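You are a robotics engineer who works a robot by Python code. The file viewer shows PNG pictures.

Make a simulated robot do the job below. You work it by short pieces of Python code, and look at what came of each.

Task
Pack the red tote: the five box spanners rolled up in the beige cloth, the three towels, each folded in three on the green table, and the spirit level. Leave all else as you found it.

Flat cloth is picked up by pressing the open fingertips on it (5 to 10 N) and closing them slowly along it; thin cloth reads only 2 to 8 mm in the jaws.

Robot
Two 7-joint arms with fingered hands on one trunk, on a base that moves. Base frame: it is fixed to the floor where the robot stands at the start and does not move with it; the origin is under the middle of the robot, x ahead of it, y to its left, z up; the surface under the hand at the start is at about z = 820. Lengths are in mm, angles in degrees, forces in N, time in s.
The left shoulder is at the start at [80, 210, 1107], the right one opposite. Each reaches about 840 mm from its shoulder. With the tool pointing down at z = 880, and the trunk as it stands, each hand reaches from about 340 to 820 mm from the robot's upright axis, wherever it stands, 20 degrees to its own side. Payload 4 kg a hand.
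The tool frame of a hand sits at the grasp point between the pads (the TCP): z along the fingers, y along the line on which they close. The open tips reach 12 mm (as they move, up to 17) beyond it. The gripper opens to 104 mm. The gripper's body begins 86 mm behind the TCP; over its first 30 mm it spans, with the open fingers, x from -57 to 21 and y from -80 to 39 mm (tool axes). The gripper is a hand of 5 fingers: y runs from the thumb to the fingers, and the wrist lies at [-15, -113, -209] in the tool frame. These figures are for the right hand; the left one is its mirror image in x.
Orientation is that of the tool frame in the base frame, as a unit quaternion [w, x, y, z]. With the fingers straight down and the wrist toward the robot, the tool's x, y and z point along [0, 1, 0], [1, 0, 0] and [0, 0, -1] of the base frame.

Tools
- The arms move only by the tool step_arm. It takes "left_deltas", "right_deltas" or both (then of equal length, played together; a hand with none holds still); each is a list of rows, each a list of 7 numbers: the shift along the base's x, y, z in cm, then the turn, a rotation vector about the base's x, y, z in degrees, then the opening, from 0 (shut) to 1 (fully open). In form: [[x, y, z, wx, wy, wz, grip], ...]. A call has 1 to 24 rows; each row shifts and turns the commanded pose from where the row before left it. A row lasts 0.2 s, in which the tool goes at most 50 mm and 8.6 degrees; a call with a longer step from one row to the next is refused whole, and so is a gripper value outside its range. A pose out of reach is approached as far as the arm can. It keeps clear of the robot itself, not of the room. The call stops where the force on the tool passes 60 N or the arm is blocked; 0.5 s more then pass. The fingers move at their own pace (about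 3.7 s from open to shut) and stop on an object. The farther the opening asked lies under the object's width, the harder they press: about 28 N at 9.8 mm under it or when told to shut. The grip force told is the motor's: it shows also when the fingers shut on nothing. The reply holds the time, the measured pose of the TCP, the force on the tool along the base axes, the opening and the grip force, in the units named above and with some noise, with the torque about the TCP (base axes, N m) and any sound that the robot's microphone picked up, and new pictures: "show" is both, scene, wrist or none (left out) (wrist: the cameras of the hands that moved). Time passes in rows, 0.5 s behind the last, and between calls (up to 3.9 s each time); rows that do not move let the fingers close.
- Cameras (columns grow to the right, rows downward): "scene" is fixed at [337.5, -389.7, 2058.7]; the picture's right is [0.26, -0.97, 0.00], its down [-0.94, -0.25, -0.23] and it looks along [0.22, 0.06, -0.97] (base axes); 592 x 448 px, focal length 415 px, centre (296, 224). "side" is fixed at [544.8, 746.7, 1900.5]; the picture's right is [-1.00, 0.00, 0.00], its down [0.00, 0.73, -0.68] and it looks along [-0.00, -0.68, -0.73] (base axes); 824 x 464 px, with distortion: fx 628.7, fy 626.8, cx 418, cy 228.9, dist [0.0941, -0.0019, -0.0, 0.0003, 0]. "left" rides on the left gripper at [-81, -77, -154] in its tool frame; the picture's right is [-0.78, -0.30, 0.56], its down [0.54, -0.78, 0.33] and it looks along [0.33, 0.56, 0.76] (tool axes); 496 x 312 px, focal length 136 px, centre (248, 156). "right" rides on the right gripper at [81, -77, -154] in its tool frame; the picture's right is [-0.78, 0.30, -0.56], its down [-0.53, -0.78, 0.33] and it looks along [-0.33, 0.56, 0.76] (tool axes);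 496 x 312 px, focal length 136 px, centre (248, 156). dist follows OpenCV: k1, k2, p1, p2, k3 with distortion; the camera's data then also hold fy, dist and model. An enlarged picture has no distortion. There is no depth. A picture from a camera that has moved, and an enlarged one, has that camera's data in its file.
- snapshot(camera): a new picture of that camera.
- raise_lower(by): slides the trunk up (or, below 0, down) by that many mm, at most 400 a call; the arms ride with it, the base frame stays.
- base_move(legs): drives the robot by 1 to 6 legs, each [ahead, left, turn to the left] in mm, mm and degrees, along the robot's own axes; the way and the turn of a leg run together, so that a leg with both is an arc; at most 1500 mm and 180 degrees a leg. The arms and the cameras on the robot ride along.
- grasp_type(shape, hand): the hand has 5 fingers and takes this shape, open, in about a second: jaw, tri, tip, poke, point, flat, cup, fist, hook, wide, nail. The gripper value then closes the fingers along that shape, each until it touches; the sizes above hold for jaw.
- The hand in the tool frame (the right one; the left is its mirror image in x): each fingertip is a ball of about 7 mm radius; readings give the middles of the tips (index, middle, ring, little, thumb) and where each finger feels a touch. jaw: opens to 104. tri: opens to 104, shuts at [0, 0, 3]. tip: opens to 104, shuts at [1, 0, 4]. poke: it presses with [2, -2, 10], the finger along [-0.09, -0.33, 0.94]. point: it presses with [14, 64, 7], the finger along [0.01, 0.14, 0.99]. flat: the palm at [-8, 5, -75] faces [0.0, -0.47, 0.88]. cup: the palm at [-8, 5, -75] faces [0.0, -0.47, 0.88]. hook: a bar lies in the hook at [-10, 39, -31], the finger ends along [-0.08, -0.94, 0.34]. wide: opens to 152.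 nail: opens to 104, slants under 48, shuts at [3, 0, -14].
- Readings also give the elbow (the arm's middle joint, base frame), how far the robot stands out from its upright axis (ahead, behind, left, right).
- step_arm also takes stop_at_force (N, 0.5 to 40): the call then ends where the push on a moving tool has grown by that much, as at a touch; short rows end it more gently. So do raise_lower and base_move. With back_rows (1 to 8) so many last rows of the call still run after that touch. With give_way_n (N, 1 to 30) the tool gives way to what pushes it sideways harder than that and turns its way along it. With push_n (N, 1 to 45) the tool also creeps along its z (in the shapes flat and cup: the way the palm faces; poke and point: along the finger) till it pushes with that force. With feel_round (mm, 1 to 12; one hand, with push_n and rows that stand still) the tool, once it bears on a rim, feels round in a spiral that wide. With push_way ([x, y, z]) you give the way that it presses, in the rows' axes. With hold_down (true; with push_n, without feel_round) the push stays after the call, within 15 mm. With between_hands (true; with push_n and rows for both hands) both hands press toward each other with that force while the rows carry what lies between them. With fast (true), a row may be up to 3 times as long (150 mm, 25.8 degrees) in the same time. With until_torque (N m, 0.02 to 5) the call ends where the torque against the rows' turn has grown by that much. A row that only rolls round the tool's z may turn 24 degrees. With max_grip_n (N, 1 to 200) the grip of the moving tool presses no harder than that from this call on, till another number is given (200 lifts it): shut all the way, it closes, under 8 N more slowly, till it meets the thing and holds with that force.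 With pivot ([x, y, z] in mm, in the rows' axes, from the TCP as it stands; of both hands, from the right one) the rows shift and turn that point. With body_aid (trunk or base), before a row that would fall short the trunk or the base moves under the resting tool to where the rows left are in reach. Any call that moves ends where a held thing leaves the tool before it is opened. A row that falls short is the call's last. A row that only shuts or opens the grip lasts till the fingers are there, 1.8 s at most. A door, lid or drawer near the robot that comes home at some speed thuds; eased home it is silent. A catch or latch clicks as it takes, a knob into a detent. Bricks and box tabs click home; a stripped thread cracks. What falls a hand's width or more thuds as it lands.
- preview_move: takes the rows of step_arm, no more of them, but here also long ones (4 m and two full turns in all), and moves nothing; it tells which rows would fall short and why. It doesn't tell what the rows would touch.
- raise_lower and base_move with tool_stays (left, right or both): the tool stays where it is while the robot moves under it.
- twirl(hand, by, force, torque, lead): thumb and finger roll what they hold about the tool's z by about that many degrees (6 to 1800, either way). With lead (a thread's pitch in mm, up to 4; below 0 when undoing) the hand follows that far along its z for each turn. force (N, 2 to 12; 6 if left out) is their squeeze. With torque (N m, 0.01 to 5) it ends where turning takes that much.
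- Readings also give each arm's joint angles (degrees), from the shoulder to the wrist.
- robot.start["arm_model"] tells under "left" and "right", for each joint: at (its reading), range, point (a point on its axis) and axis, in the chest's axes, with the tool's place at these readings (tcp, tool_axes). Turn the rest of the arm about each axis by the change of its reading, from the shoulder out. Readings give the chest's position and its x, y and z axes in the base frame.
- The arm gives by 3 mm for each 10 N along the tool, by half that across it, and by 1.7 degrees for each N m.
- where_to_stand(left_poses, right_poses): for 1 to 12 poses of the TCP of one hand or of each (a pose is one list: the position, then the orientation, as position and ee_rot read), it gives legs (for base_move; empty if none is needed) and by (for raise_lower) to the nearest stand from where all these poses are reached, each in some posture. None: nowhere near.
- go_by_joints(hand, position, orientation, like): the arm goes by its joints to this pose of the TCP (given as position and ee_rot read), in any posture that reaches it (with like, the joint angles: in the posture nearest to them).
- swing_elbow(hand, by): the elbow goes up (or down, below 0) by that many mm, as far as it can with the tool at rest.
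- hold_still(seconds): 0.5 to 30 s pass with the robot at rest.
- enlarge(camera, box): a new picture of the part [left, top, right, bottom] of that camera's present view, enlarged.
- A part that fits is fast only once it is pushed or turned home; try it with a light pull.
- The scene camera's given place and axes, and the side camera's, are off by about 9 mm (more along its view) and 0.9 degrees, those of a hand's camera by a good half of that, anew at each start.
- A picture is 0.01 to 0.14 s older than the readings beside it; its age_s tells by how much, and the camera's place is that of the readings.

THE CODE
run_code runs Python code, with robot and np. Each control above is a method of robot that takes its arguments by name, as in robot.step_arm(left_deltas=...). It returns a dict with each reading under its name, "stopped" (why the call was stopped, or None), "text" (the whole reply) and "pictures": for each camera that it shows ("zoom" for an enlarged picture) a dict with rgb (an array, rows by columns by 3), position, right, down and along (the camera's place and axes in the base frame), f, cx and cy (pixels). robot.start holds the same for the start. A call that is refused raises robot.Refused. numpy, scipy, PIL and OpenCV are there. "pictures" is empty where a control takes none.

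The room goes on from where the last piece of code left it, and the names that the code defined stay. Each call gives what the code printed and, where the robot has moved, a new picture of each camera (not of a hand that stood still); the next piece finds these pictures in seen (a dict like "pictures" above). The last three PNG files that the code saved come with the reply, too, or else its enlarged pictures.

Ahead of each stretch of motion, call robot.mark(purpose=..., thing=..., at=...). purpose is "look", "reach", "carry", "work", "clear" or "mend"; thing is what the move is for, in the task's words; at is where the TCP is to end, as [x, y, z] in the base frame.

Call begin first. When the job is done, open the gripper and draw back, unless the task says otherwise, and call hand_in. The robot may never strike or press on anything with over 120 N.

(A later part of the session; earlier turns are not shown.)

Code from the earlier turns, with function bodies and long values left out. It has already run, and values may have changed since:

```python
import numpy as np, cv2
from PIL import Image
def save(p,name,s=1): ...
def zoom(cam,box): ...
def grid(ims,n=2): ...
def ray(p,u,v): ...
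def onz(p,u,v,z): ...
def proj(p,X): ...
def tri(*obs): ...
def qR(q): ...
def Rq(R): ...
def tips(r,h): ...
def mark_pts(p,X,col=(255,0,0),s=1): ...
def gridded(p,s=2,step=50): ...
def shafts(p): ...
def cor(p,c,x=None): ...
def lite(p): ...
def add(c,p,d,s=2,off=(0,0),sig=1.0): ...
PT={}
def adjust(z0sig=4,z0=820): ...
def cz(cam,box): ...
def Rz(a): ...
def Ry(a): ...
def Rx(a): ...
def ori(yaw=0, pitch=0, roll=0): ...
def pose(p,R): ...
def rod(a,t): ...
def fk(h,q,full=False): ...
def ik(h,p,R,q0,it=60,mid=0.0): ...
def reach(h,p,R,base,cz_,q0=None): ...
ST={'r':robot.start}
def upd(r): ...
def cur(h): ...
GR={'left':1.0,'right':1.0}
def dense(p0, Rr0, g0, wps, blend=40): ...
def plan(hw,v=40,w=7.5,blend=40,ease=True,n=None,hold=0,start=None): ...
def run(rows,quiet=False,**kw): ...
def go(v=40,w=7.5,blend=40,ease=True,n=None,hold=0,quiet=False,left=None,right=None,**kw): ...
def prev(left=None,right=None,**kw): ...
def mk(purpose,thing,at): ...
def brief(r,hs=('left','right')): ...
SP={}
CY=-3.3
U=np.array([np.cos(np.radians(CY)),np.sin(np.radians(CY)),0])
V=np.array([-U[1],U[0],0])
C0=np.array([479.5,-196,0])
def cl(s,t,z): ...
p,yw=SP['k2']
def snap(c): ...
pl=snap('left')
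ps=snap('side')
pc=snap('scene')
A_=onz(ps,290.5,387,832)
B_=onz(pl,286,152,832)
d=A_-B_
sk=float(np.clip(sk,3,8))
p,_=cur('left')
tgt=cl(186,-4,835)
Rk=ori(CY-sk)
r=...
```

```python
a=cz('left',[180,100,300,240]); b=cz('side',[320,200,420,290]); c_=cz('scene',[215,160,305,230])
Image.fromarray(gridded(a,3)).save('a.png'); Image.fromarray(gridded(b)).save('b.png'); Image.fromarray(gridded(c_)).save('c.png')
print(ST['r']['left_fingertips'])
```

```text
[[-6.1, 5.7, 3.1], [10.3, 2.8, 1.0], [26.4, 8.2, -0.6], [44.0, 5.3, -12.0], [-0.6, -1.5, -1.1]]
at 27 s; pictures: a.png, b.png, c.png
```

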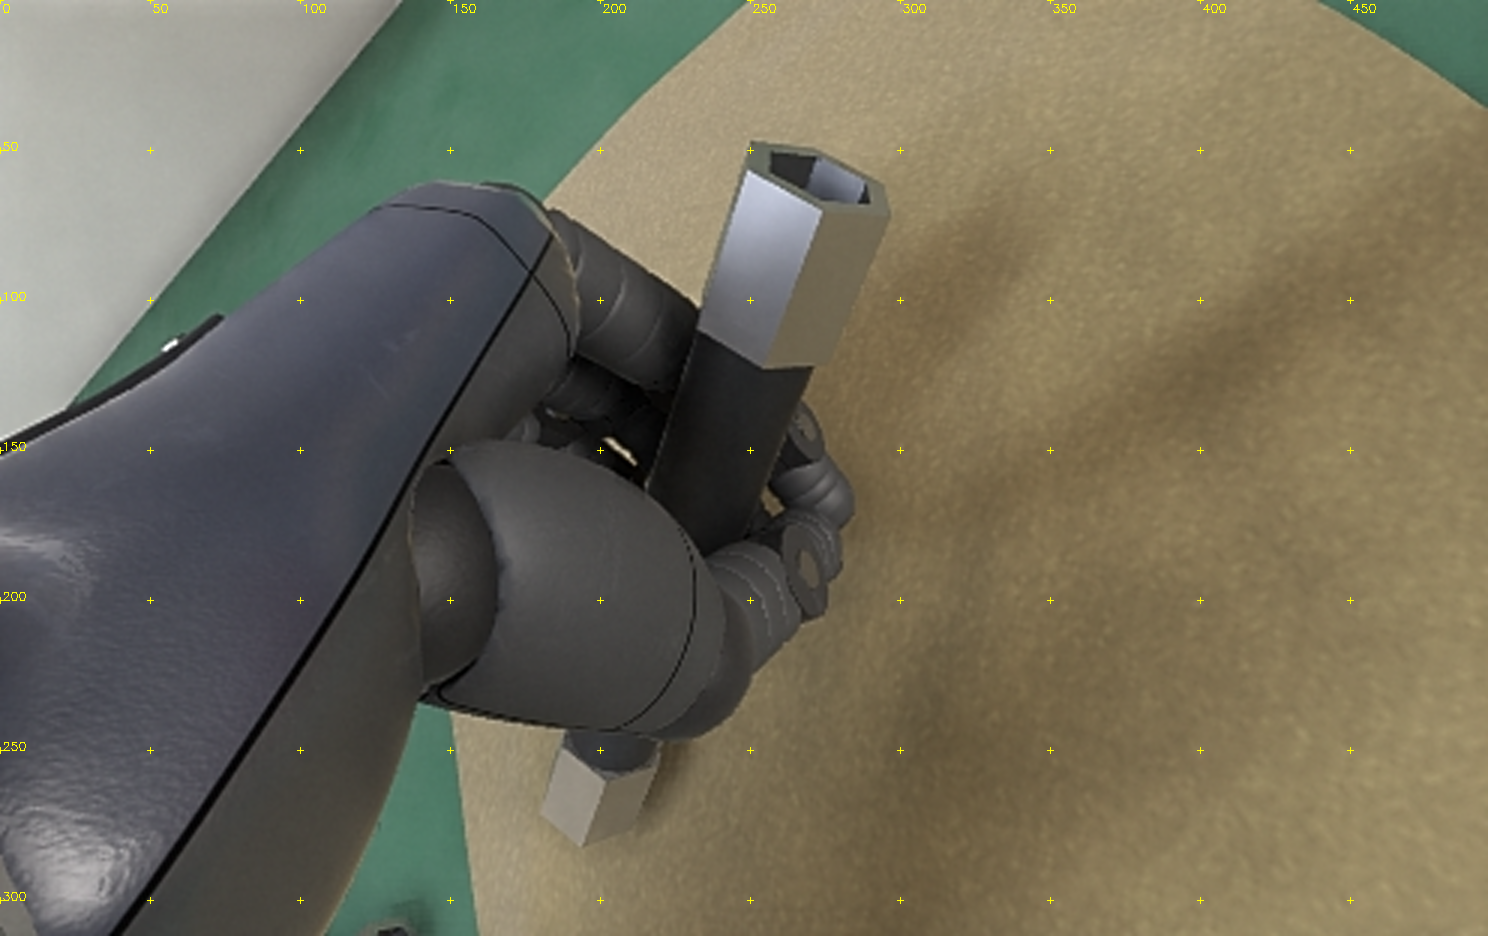

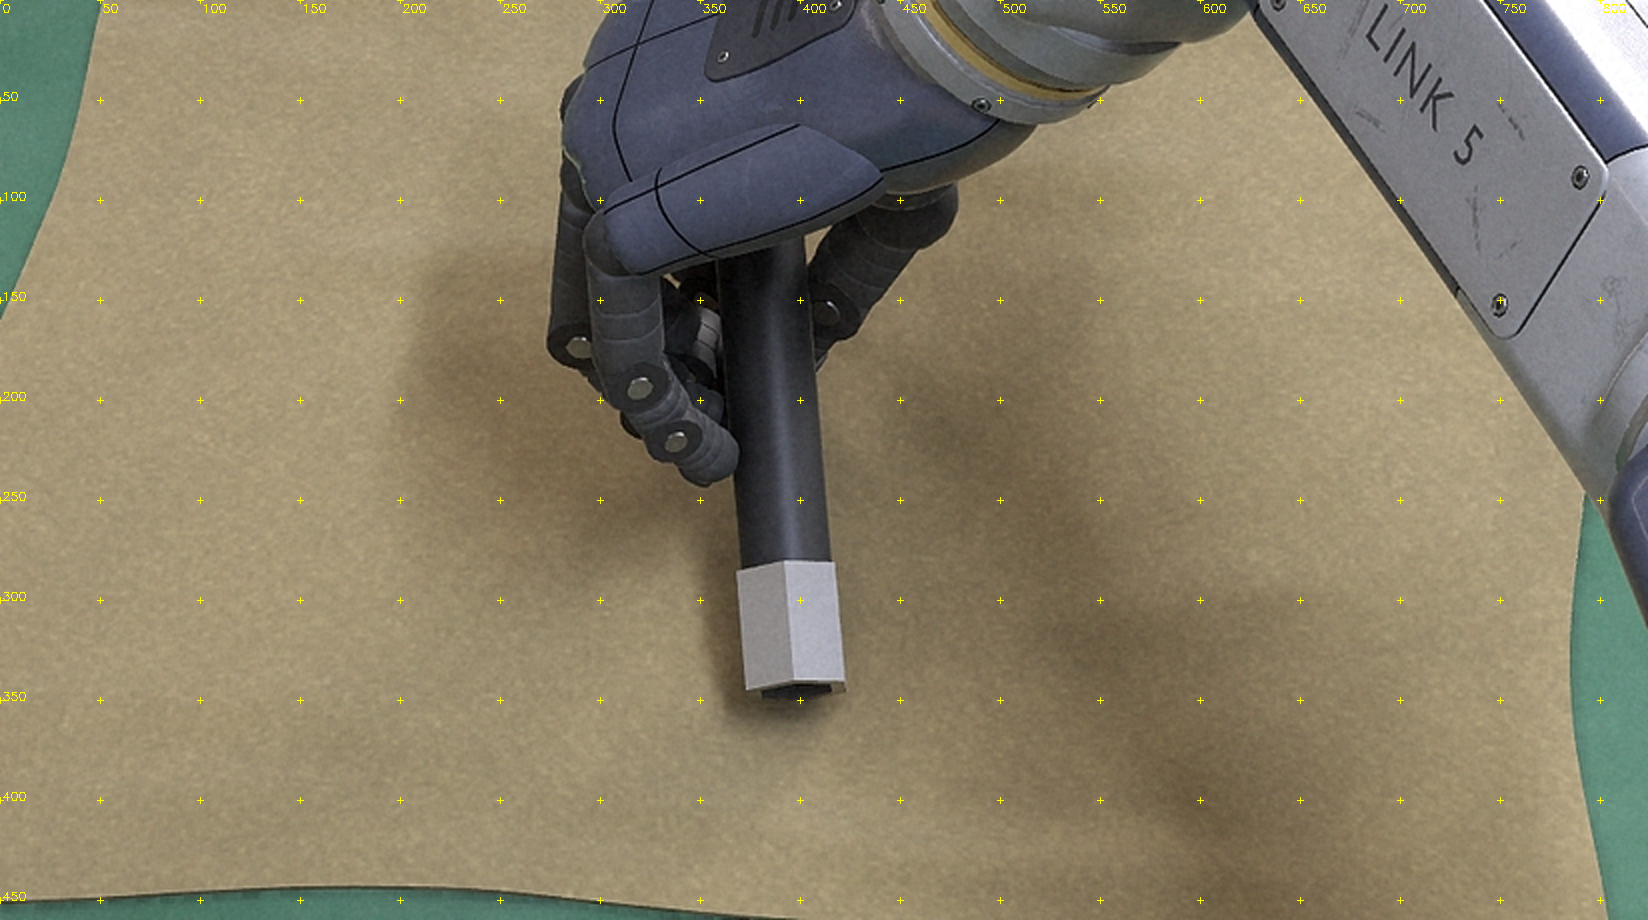

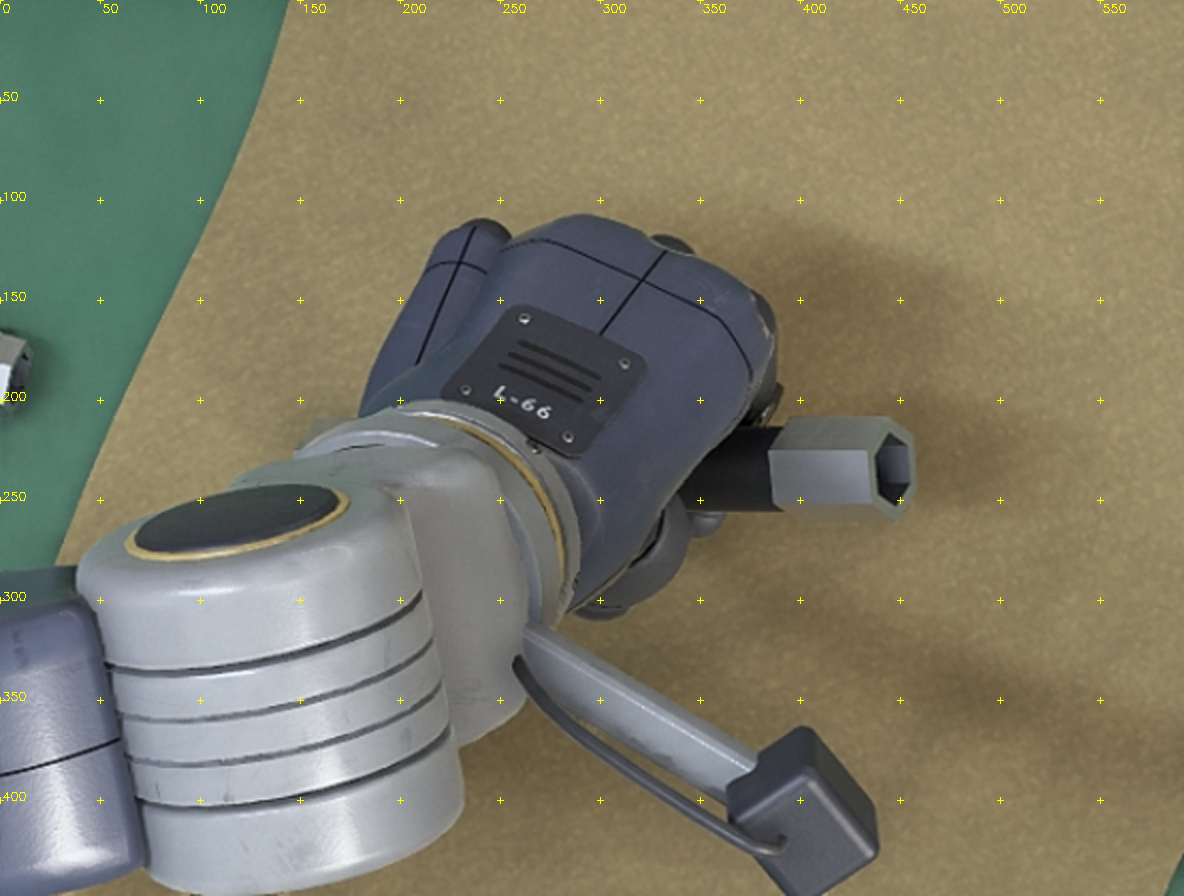

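```python
E1=tri((a,820/3,178/3),(c_,893/2,468/2)); E2=tri((a,597/3,812/3),(b,796/2,688/2)); print(E1,E2)
d=E2[0]-E1[0]; print(np.linalg.norm(d),np.degrees(np.arctan2(-d[0],d[1])),np.degrees(np.arcsin(d[2]/np.linalg.norm(d))),(E1[0]+E2[0])/2, cl(185,0,832))
```

```text
(array([ 674.7, -267.5,  905.5]), [0.2, 0.2]) (array([ 657.3, -128.4,  830.6]), [2.3, 2.3])
158.93891908528886 7.1300858745931786 -28.1154814244904 [ 666.   -197.95  868.05] [ 664.19323607 -206.64934499  832.        ]
at 27 s; pictures: none, as the robot has not moved
```

```python
Rk=Rx(10)@ori(-17.5)
mk('carry','black box spanner',cl(184,-2,838))
r=go(left=[(cl(184.5,-3,847),Rx(5)@ori(-14)),(cl(184,-2,838),Rk)],v=6,w=3,blend=5)
mk('clear','black box spanner',cl(184,-2,838))
r=run({'left_deltas':[[0,0,0,0,0,0,g] for g in (0.06,0.1,0.14,0.18,0.22,0.26,0.3,0.3)]})
```

```text
t 28.9 stopped: None
  left [664.0, -207.1, 836.9] ypr [-17.3, -2.8, 9.2] F [2.9, -1.5, -1.8] open 2.3 gf 19.8 elbow [442.0, 85.0, 1063.0] q [4, 62, -83, 69, 29, -70, 51]
   > left_touch: [[-9.8, 18.9, -36.8], -, [26.8, 4.2, -3.7], [41.1, 4.6, -10.5], [2.2, -9.4, -24.2]]
   > left joints allow a turn about the tool's z of: [100.0, -80.0]
t 31.4 stopped: None
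  left [663.7, -207.4, 836.3] ypr [-17.3, -2.6, 9.2] F [2.6, -1.2, -0.4] open 28.9 gf 0.1 elbow [442.0, 85.0, 1062.0] q [4, 62, -83, 69, 29, -70, 51]
   > left_mean force: [2.19, -1.53, -1.31]
   > right_mean force: [-0.26, 0.56, -1.14]
   > left joints allow a turn about the tool's z of: [100.0, -80.0]
at 31 s; pictures: scene, left, side
```

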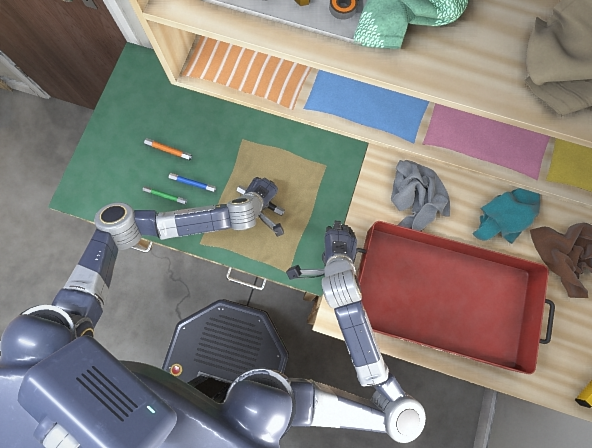

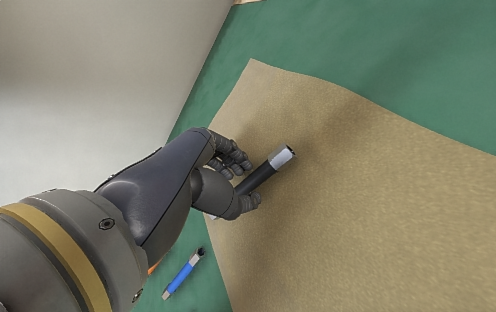

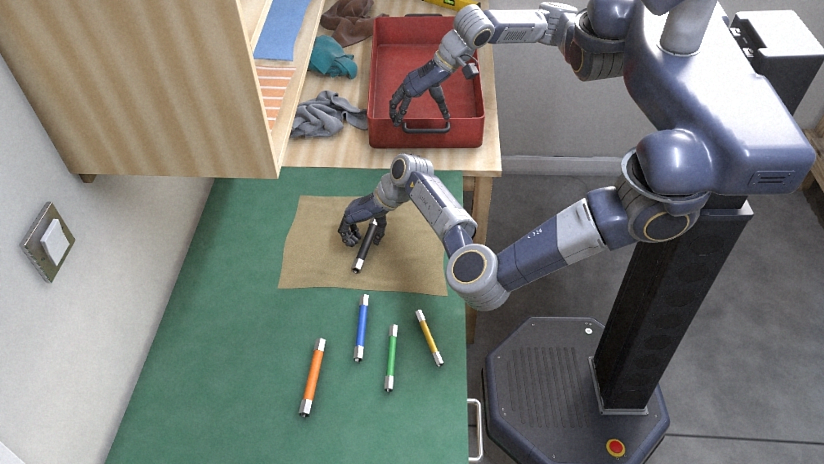

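```python
a=cz('left',[190,120,320,240]); b=cz('side',[320,200,420,290]); c_=cz('scene',[215,165,305,235])
Image.fromarray(grid([gridded(a),gridded(c_)])).save('a.png'); Image.fromarray(gridded(b)).save('b.png')
print(tips(ST['r'],'left').round(1))
```

```text
[[ 682.1 -219.   830.1]
 [ 689.2 -203.2  832.8]
 [ 694.8 -189.9  839.4]
 [ 700.3 -176.6  853.9]
 [ 642.1 -200.   834.1]]
at 31 s; pictures: b.png
```

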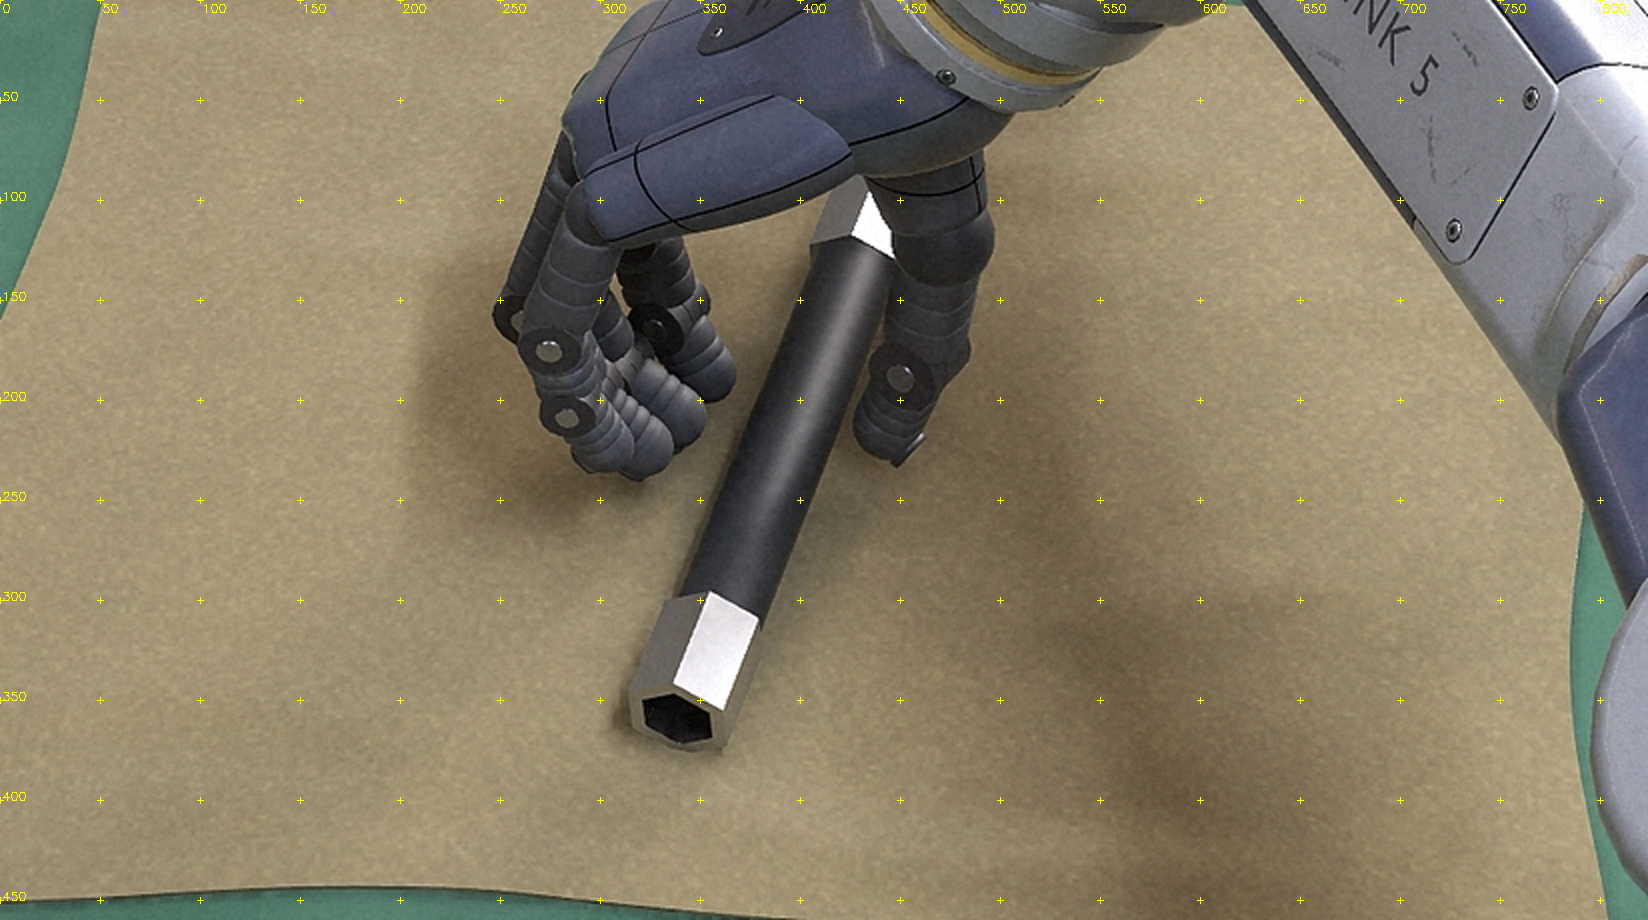

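```python
e1=onz(b,679/2,718/2,834); e2=onz(b,850/2,255/2,834); d=e1-e2; yw=np.degrees(np.arctan2(-d[0],d[1])); d/=np.linalg.norm(d); cen=e1-d*82
print(e1,e2,yw,cen)
mk('mend','black box spanner',cl(185,0,837))
r=go(left=[([cen[0],cen[1]-1,836.5],ori(yw-1),0.28)],v=10,w=4,quiet=True)
r=run({'left_deltas':[[0,0,0,0,0,0,0.12]]*2},max_grip_n=8)
r=go(left=[(cl(185,-1,840),ori(-11)),(cl(185,-1,837),ori(CY-2))],v=5,w=4,blend=5)
pl=cz('left',[190,120,320,240]); b=cz('side',[320,200,420,290]); X=[cl(185,82,834),cl(185,-82,834)]
Image.fromarray(grid([mark_pts(pl,X),mark_pts(b,X)])).save('a.png')
```

```text
[ 683.67244855 -118.34701786  834.        ] [ 653.80028785 -253.08393896  834.        ] -12.500690841590249 [ 665.92343494 -198.40307644  834.        ]
t 33.7 stopped: None
  left [665.4, -199.4, 837.3] ypr [-13.6, -0.3, 0.1] F [1.2, -1.7, 3.9] open 20.2 gf 7.8 elbow [425.0, 113.0, 1044.0] q [10, 58, -81, 73, 28, -65, 54]
   > left_mean force: [1.14, -1.77, 3.48]
   > left_touch: [[-6.0, 11.5, 4.0], [11.3, 10.5, 5.2], [27.8, 9.0, 3.2], -, [0.1, -12.8, 5.9]]
   > right_mean force: [-0.29, 0.59, -1.13]
   > left joints allow a turn about the tool's z of: [100.0, -90.0]
t 35.1 stopped: None
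  left [665.0, -207.4, 838.7] ypr [-5.1, 0.4, -0.2] F [0.3, -1.5, 2.9] open 18.2 gf 5.2 elbow [427.0, 94.0, 1041.0] q [6, 58, -79, 72, 23, -70, 64]
   > left_touch: [[-5.8, 11.3, 6.7], [11.5, 11.2, 5.9], [27.9, 10.1, 3.5], -, [1.0, -12.4, 6.3]]
   > left joints allow a turn about the tool's z of: [110.0, -80.0]
at 35 s; pictures: scene, left, side, a.png
```

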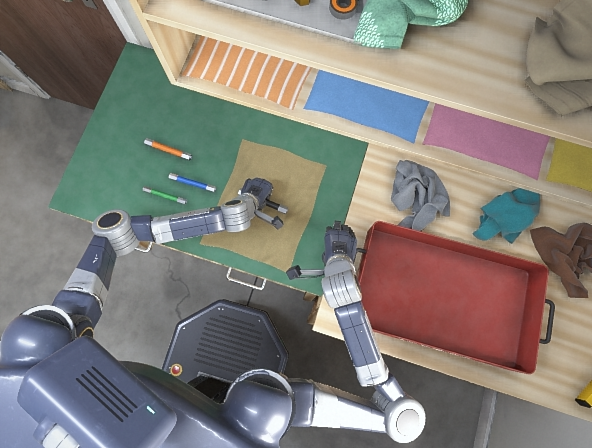

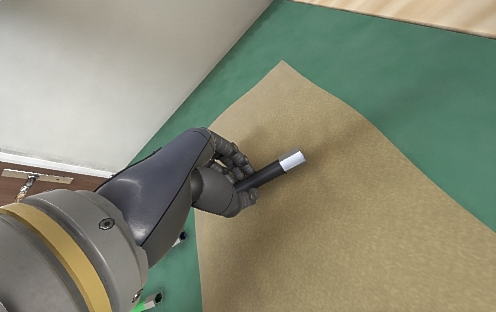

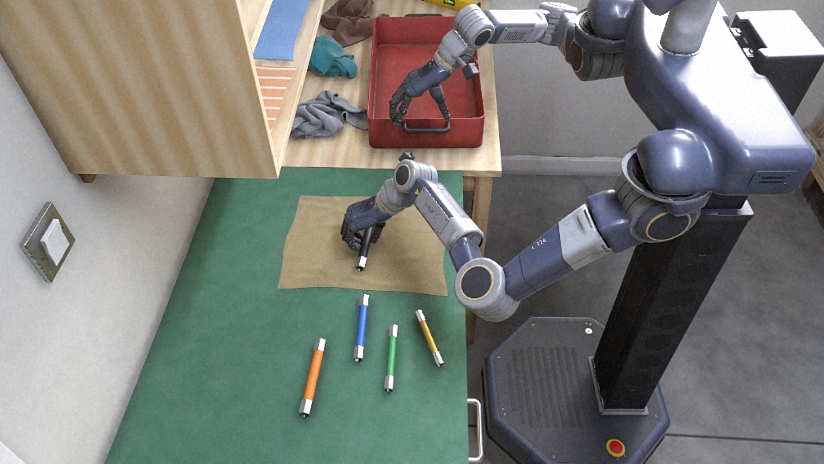

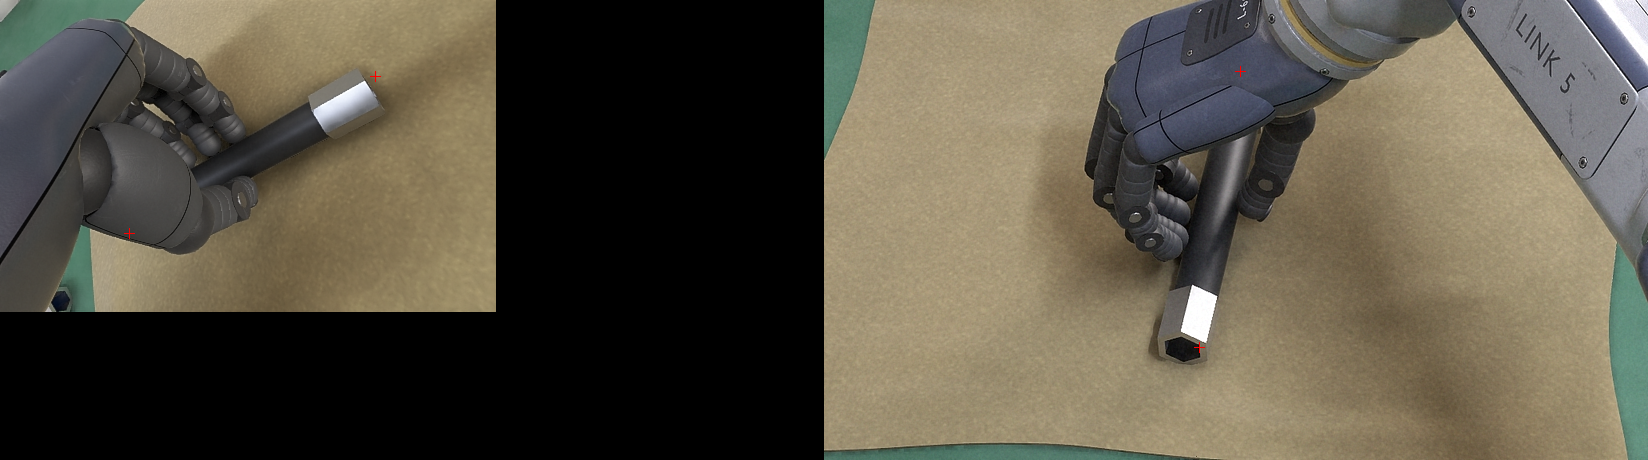

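```python
r=go(left=[(cl(185,-1,837.5),ori(-2))],n=2,quiet=True)
p,yw=SP['o']
mk('clear','black box spanner',cl(185,-1,880))
GR['left']=0.33
rows=plan({'left':[(cl(185,2,895),ori(-2),0.36),([p[0]-5,p[1]-15,895],ori(yw),0.36),([p[0],p[1]-1,846],ori(yw),0.36)]},v=40,blend=40)
r=run({'left_deltas':[[0,0,0,0,0,0,0.33]]},quiet=True)
mk('reach','orange box spanner',[p[0],p[1]-1,833.5])
r=run(rows)
r=go(left=[([p[0],p[1]-1,833.5],ori(yw),0.33)],v=6,quiet=True)
r=run({'left_deltas':[[0,0,0,0,0,0,0.1]]*2},max_grip_n=9); print(r['left_fingertips'])
```

```text
t 41.8 stopped: None
  left [745.8, 135.2, 842.6] ypr [-4.9, -0.5, -0.0] F [0.1, 0.7, 0.7] open 37.3 gf 0.2 elbow [345.0, 245.0, 1051.0] q [46, 60, -75, 63, 50, -52, 11]
   > left joints allow a turn about the tool's z of: [60.0, -100.0]
t 44.0 stopped: None
  left [746.9, 133.6, 834.2] ypr [-5.4, -0.0, 0.2] F [-1.5, -1.8, 1.0] open 20.3 gf 9.3 elbow [344.0, 243.0, 1047.0] q [46, 59, -75, 62, 50, -51, 10]
   > left_mean force: [-1.43, -1.73, 1.01]
   > left_touch: [[-6.7, 11.8, 3.6], [10.9, 10.8, 5.1], [26.8, 10.0, 3.3], -, [-0.2, -10.4, 5.2]]
   > right_mean force: [0.22, -0.67, -0.72]
   > left joints allow a turn about the tool's z of: [60.0, -100.0]
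[[-5.3, 17.3, 3.8], [11.6, 17.0, 2.5], [27.3, 14.7, -0.5], [42.2, 14.4, -11.5], [-0.9, -15.6, 1.8]]
at 44 s; pictures: scene, left, side
```

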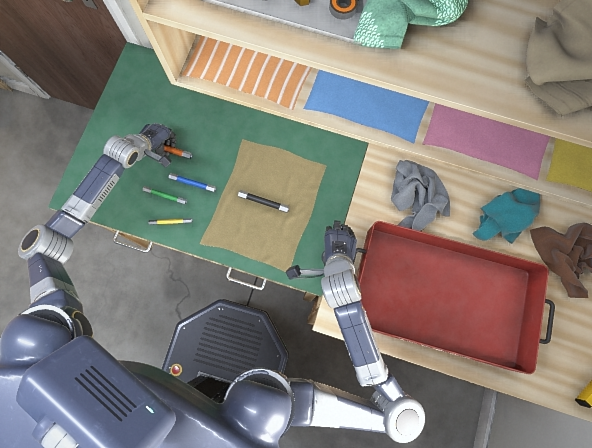

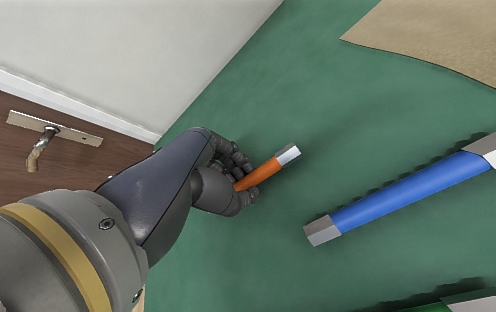

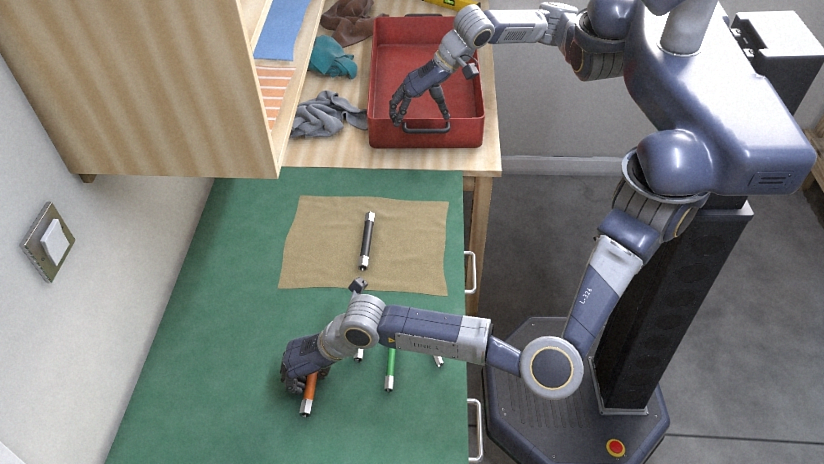

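```python
def st_of(X): 
    d=np.array(X)-C0; return np.round([d@U,d@V,X[2]],1)
def hexes(p,z,roi=None,thr=170):
    # bright, unsaturated blobs (hex heads) -> points on plane z
    hsv=cv2.cvtColor(p['rgb'],cv2.COLOR_RGB2HSV); m=((hsv[...,1]<35)&(hsv[...,2]>thr)).astype(np.uint8)
    m=cv2.morphologyEx(m,cv2.MORPH_CLOSE,np.ones((3,3))); n,l,s,c=cv2.connectedComponentsWithStats(m)
    return [(onz(p,*c[i],z),s[i,4]) for i in range(1,n) if s[i,4]>80]
c_=cz('scene',[215,165,305,235])
H=hexes(c_,838,thr=130)
for X,ar in H: print(st_of(X),ar)
p,_=cur('left'); sO=185-38
Ro=ori(CY-2.5)
mk('carry','orange box spanner',cl(sO,-1,835))
r=go(left=[(p+[0,0,-1.5],None)],n=1,quiet=True)
r=go(left=[(p+[0,-3,60],None),(cl(sO-3,10,893),Ro),(cl(sO,-1,862),Ro)],v=32,blend=40)
pl=cz('left',[190,120,320,240]); b=cz('side',[320,200,420,290]); X=[cl(185,82,833),cl(185,-82,833),cl(sO,80,858),cl(sO,-80,858)]
Image.fromarray(grid([mark_pts(pl,X),mark_pts(b,X)])).save('a.png')
```

```text
[171.6 157.6 838. ] 124
[181.   69.1 838. ] 1397
[181.5 -65.  838. ] 1416
t 45.4 stopped: stopped in row 4 (left hand): the held thing left the tool; the commanded pose is now the measured one
  left [735.1, 100.9, 893.1] ypr [-5.3, -0.0, 0.3] F [-0.1, 0.7, 1.0] open 12.6 gf 4.1 elbow [350.0, 251.0, 1064.0] q [46, 63, -74, 73, 48, -60, 19]
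   > left joints allow a turn about the tool's z of: [80.0, -120.0]
   > stopped in row 4 (left hand): the held thing left the tool; the commanded pose is now the measured one
at 45 s; pictures: scene, left, side, a.png
```

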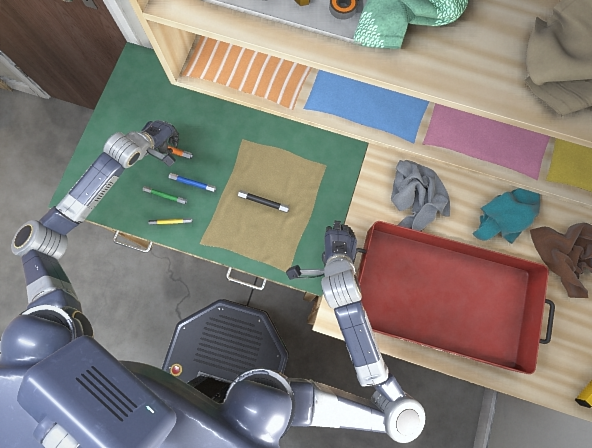

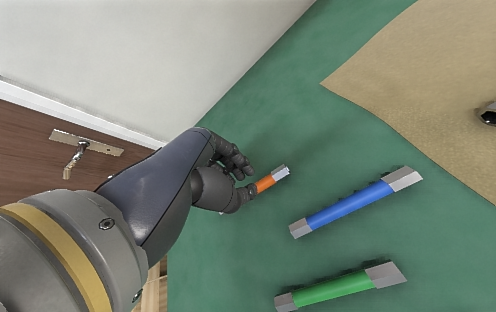

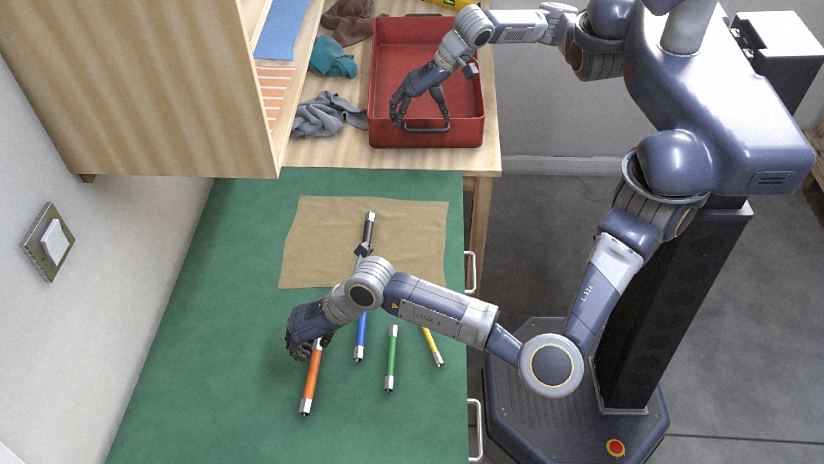

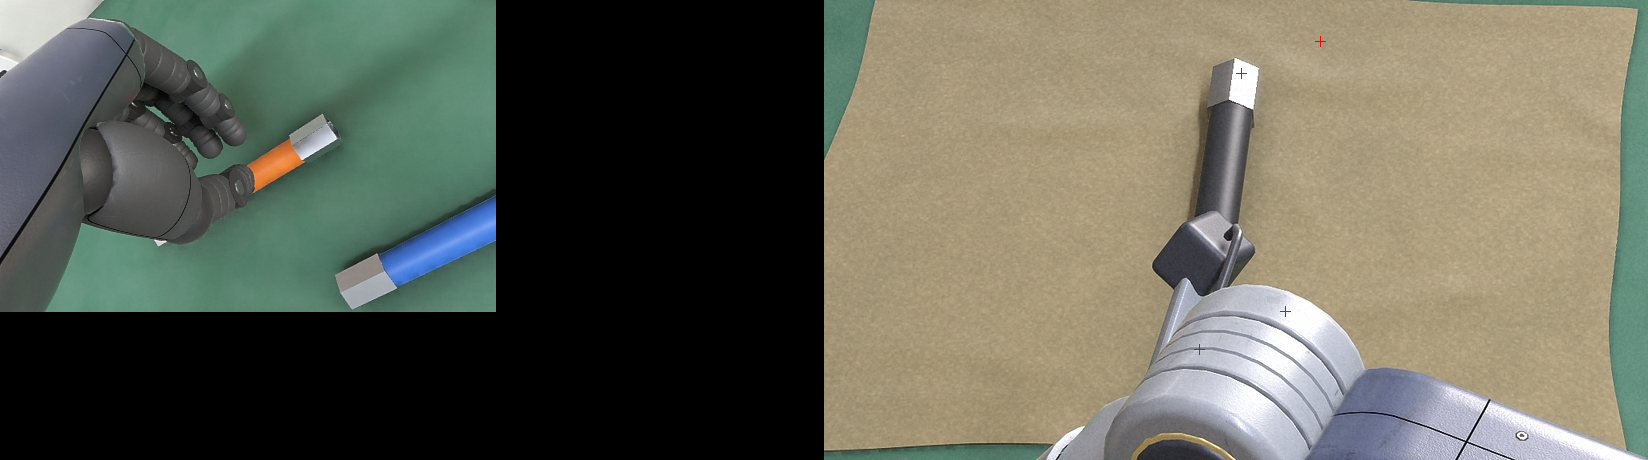

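```python
ps=cz('side',[270,330,370,430]); pl=cz('left',[190,120,320,240])
for P_ in (ps,pl):
    for X,ar in hexes(P_,835,thr=130): print(X.round(1),ar)
print(PT['oL'],PT['oR'])
p,yw=SP['o']
mk('mend','orange box spanner',[p[0],p[1],822])
r=upd(robot.grasp_type(shape='nail',hand='left')); GR['left']=0.29
print(r['left_opening'],r['left_fingertips'])
r=go(left=[([p[0],p[1]+1,862],ori(-4),0.29)],n=13,max_grip_n=200); print(r['left_fingertips'])
b=cz('side',[260,320,370,430]); pl=cz('left',[190,120,320,240]); X=tips(r,'left')
Image.fromarray(grid([mark_pts(pl,X),mark_pts(b,X)])).save('a.png')
```

```text
[598.7  41.9 835. ] 1042
[746.1  68.5 835. ] 1505
[664.3  85.5 835. ] 2210
[603.1 150.4 835. ] 2155
[753.2 196.3 835. ] 2965
[1114.   323.2  835. ] 6176
[745.5  69.7 835. ] 1195
[834. 232. 835.] 168
[664.6  87.5 835. ] 1925
[752.48779958 200.62914878 834.69803072] [740.72205909  70.12335924 834.54894865]
100.3 [[0.7, 57.2, 3.3], [8.9, -2.5, -45.6], [24.8, -7.0, -52.3], [36.2, -8.5, -56.8], [0.1, -58.3, 2.6]]
t 49.2 stopped: None
  left [747.1, 136.9, 861.7] ypr [-4.0, 0.3, 0.0] F [-1.2, -2.2, 1.5] open 30.0 gf 0.1 elbow [345.0, 249.0, 1054.0] q [46, 61, -73, 65, 49, -55, 12]
   > left joints allow a turn about the tool's z of: [70.0, -110.0]
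[[-2.4, 21.8, -14.4], [9.6, -3.5, -46.9], [24.0, -6.5, -55.9], [36.0, -8.6, -61.9], [-2.0, -22.3, -15.3]]
at 49 s; pictures: scene, left, side, a.png
```

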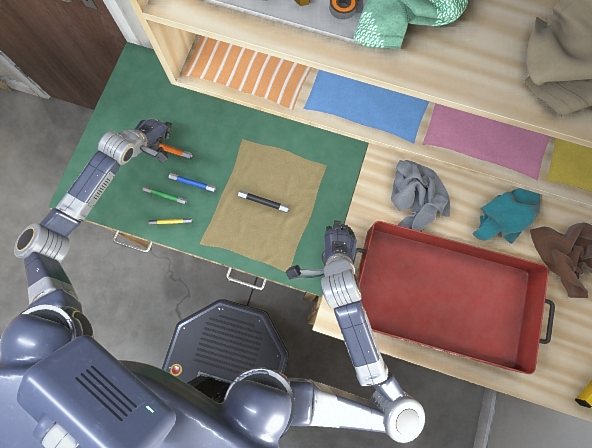

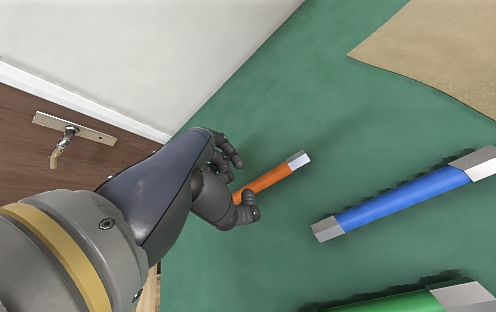

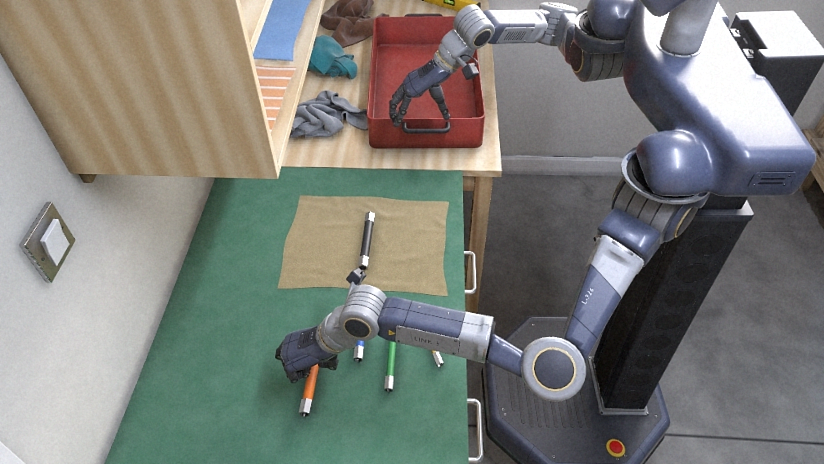

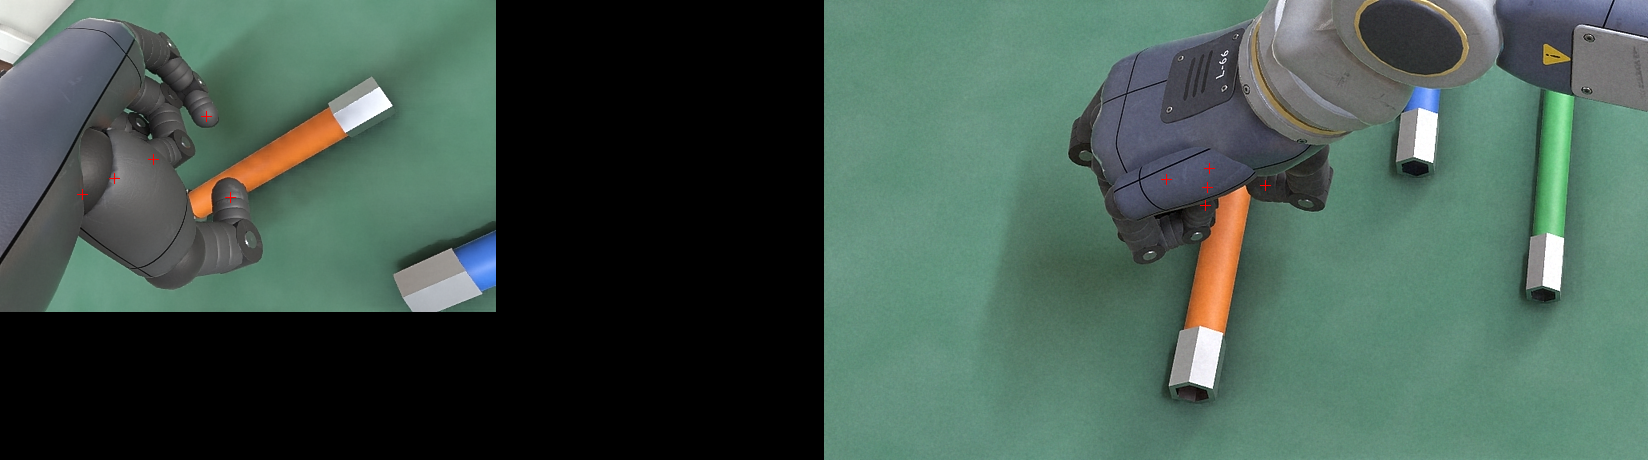

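```python
r=go(left=[([749.0,137.2,818],ori(-3.3),0.29)],v=14)
r=run({'left_deltas':[[0,0,0,0,0,0,0.29]]*4},push_n=3)
r=run({'left_deltas':[[0,0,0,0,0,0,0.0]]*3},push_n=3,max_grip_n=6); print(r['left_fingertips'])
b=cz('side',[260,320,370,430]); pl=cz('left',[190,120,320,240]); X=tips(r,'left')
Image.fromarray(grid([mark_pts(pl,X,s=2),mark_pts(b,X)])).save('a.png')
```

```text
t 50.4 stopped: None
  left [748.6, 136.5, 818.3] ypr [-3.4, -0.2, 0.3] F [1.0, -0.2, 0.2] open 30.0 gf 0.1 elbow [345.0, 238.0, 1041.0] q [45, 58, -75, 60, 48, -49, 12]
   > left joints allow a turn about the tool's z of: [60.0, -100.0]
t 51.5 stopped: None
  left [748.4, 137.0, 815.5] ypr [-3.4, -0.0, 0.3] F [0.3, 0.2, 2.9] open 30.0 gf 0.1 elbow [344.0, 238.0, 1040.0] q [45, 58, -75, 60, 48, -49, 12]
   > left_mean force: [0.75, -0.42, 0.98]
   > left_touch: [-, [9.3, 5.3, -23.7], -, -, -]
   > right_mean force: [-1.04, -0.01, -0.97]
   > left joints allow a turn about the tool's z of: [60.0, -100.0]
t 53.9 stopped: None
  left [748.1, 136.8, 813.6] ypr [-3.4, -0.1, 0.2] F [0.0, -0.2, 2.6] open 18.2 gf 6.2 elbow [344.0, 237.0, 1039.0] q [45, 57, -75, 60, 48, -48, 12]
   > left_mean force: [0.16, -0.27, 2.56]
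   > left_touch: [[-2.4, 11.1, -16.1], -, -, -, [-2.8, -11.1, -15.3]]
   > right_mean force: [-1.28, 0.12, -1.32]
   > left joints allow a turn about the tool's z of: [60.0, -100.0]
[[-3.3, 14.4, -14.9], [9.1, -2.2, -58.9], [24.6, -4.7, -64.9], [37.0, -6.6, -70.9], [-3.0, -17.2, -15.4]]
at 54 s; pictures: scene, left, side, a.png
```

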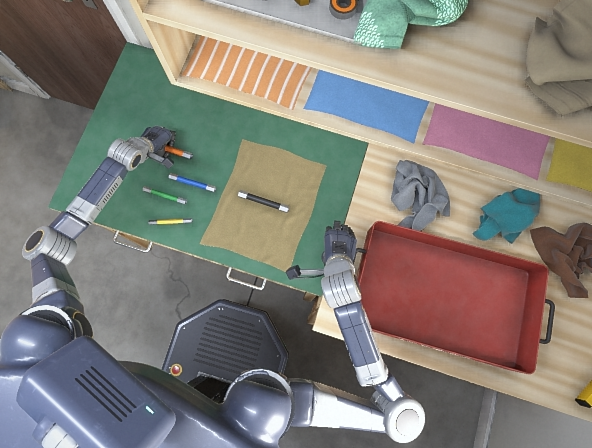

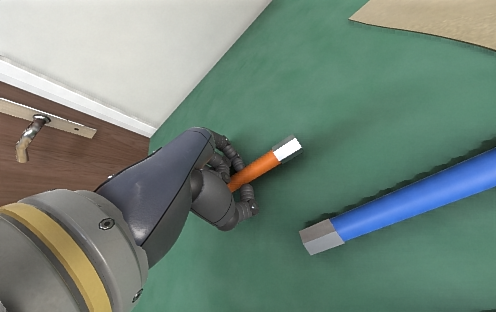

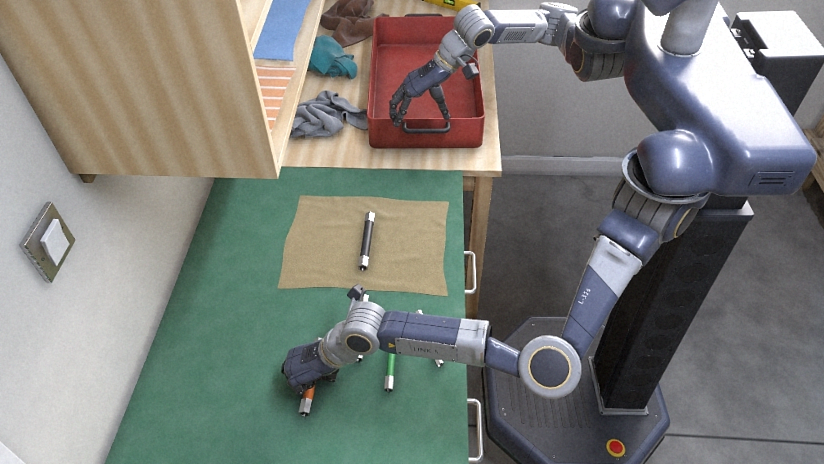

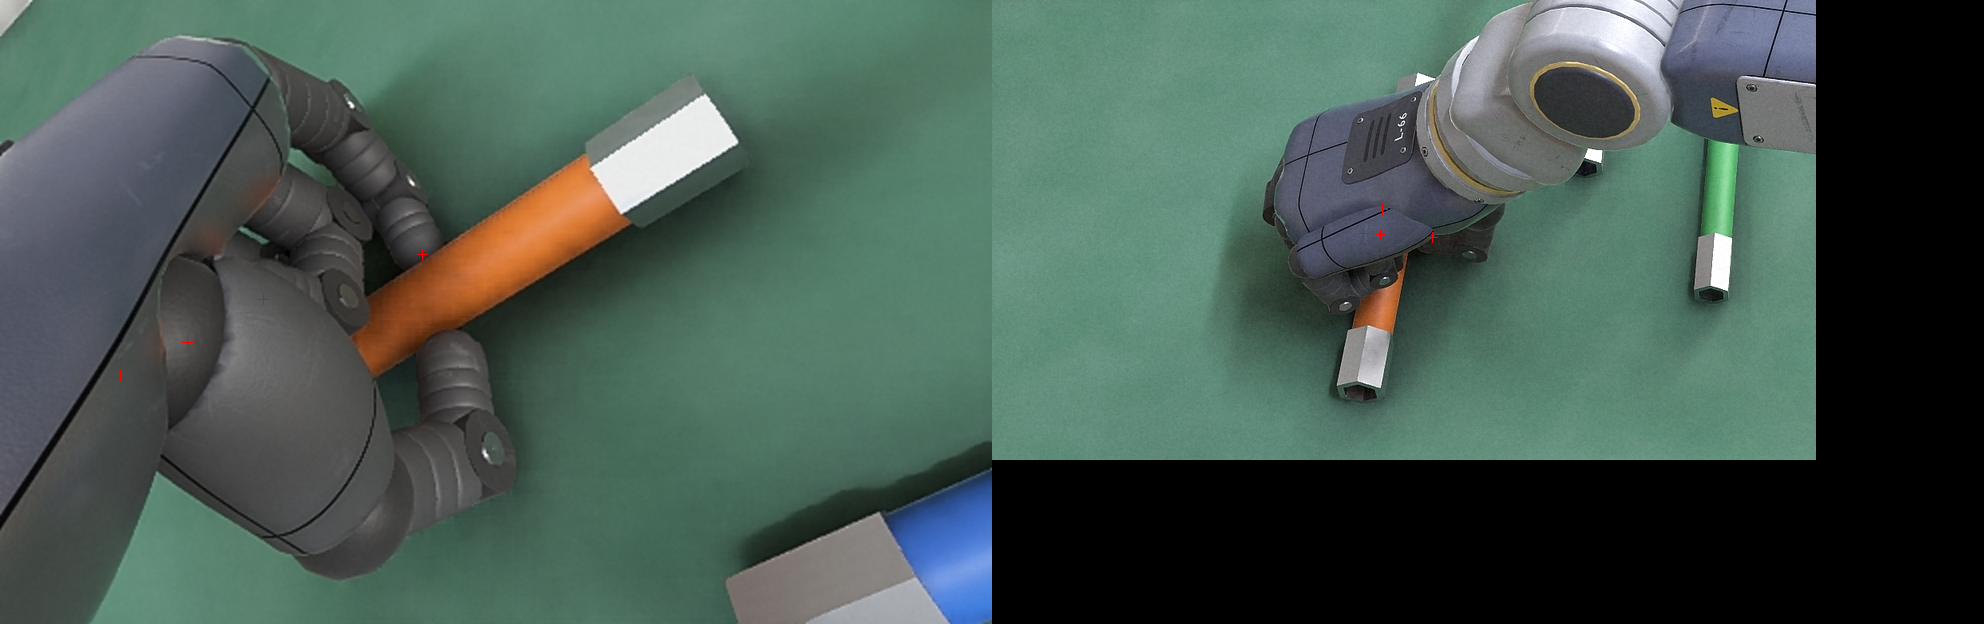

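```python
mk('carry','orange box spanner',cl(143,0,820))
r=run({'left_deltas':[[0,0,0.4,0,0,0,0.0]]+[[0,0,0.8,0,0,0,0.0]]*5}); print(r['left_fingertips'])
b=cz('side',[260,320,370,430]); pl=cz('left',[190,120,320,240]); X=tips(r,'left')
Image.fromarray(grid([mark_pts(pl,X,s=2),mark_pts(b,X)])).save('a.png')
```

```text
t 55.6 stopped: None
  left [748.5, 136.4, 855.2] ypr [-3.4, -0.1, 0.2] F [0.9, -1.9, -0.9] open 14.8 gf 6.4 elbow [347.0, 245.0, 1052.0] q [46, 60, -73, 64, 48, -54, 13]
   > left_touch: [[-3.5, 9.1, -14.8], -, -, -, [-1.5, -11.4, -11.0]]
   > left joints allow a turn about the tool's z of: [60.0, -100.0]
[[-3.8, 13.8, -13.5], [9.1, -2.2, -58.9], [26.2, -5.6, -65.9], [37.0, -5.7, -71.2], [-3.1, -17.1, -13.7]]
at 56 s; pictures: scene, left, side, a.png
```

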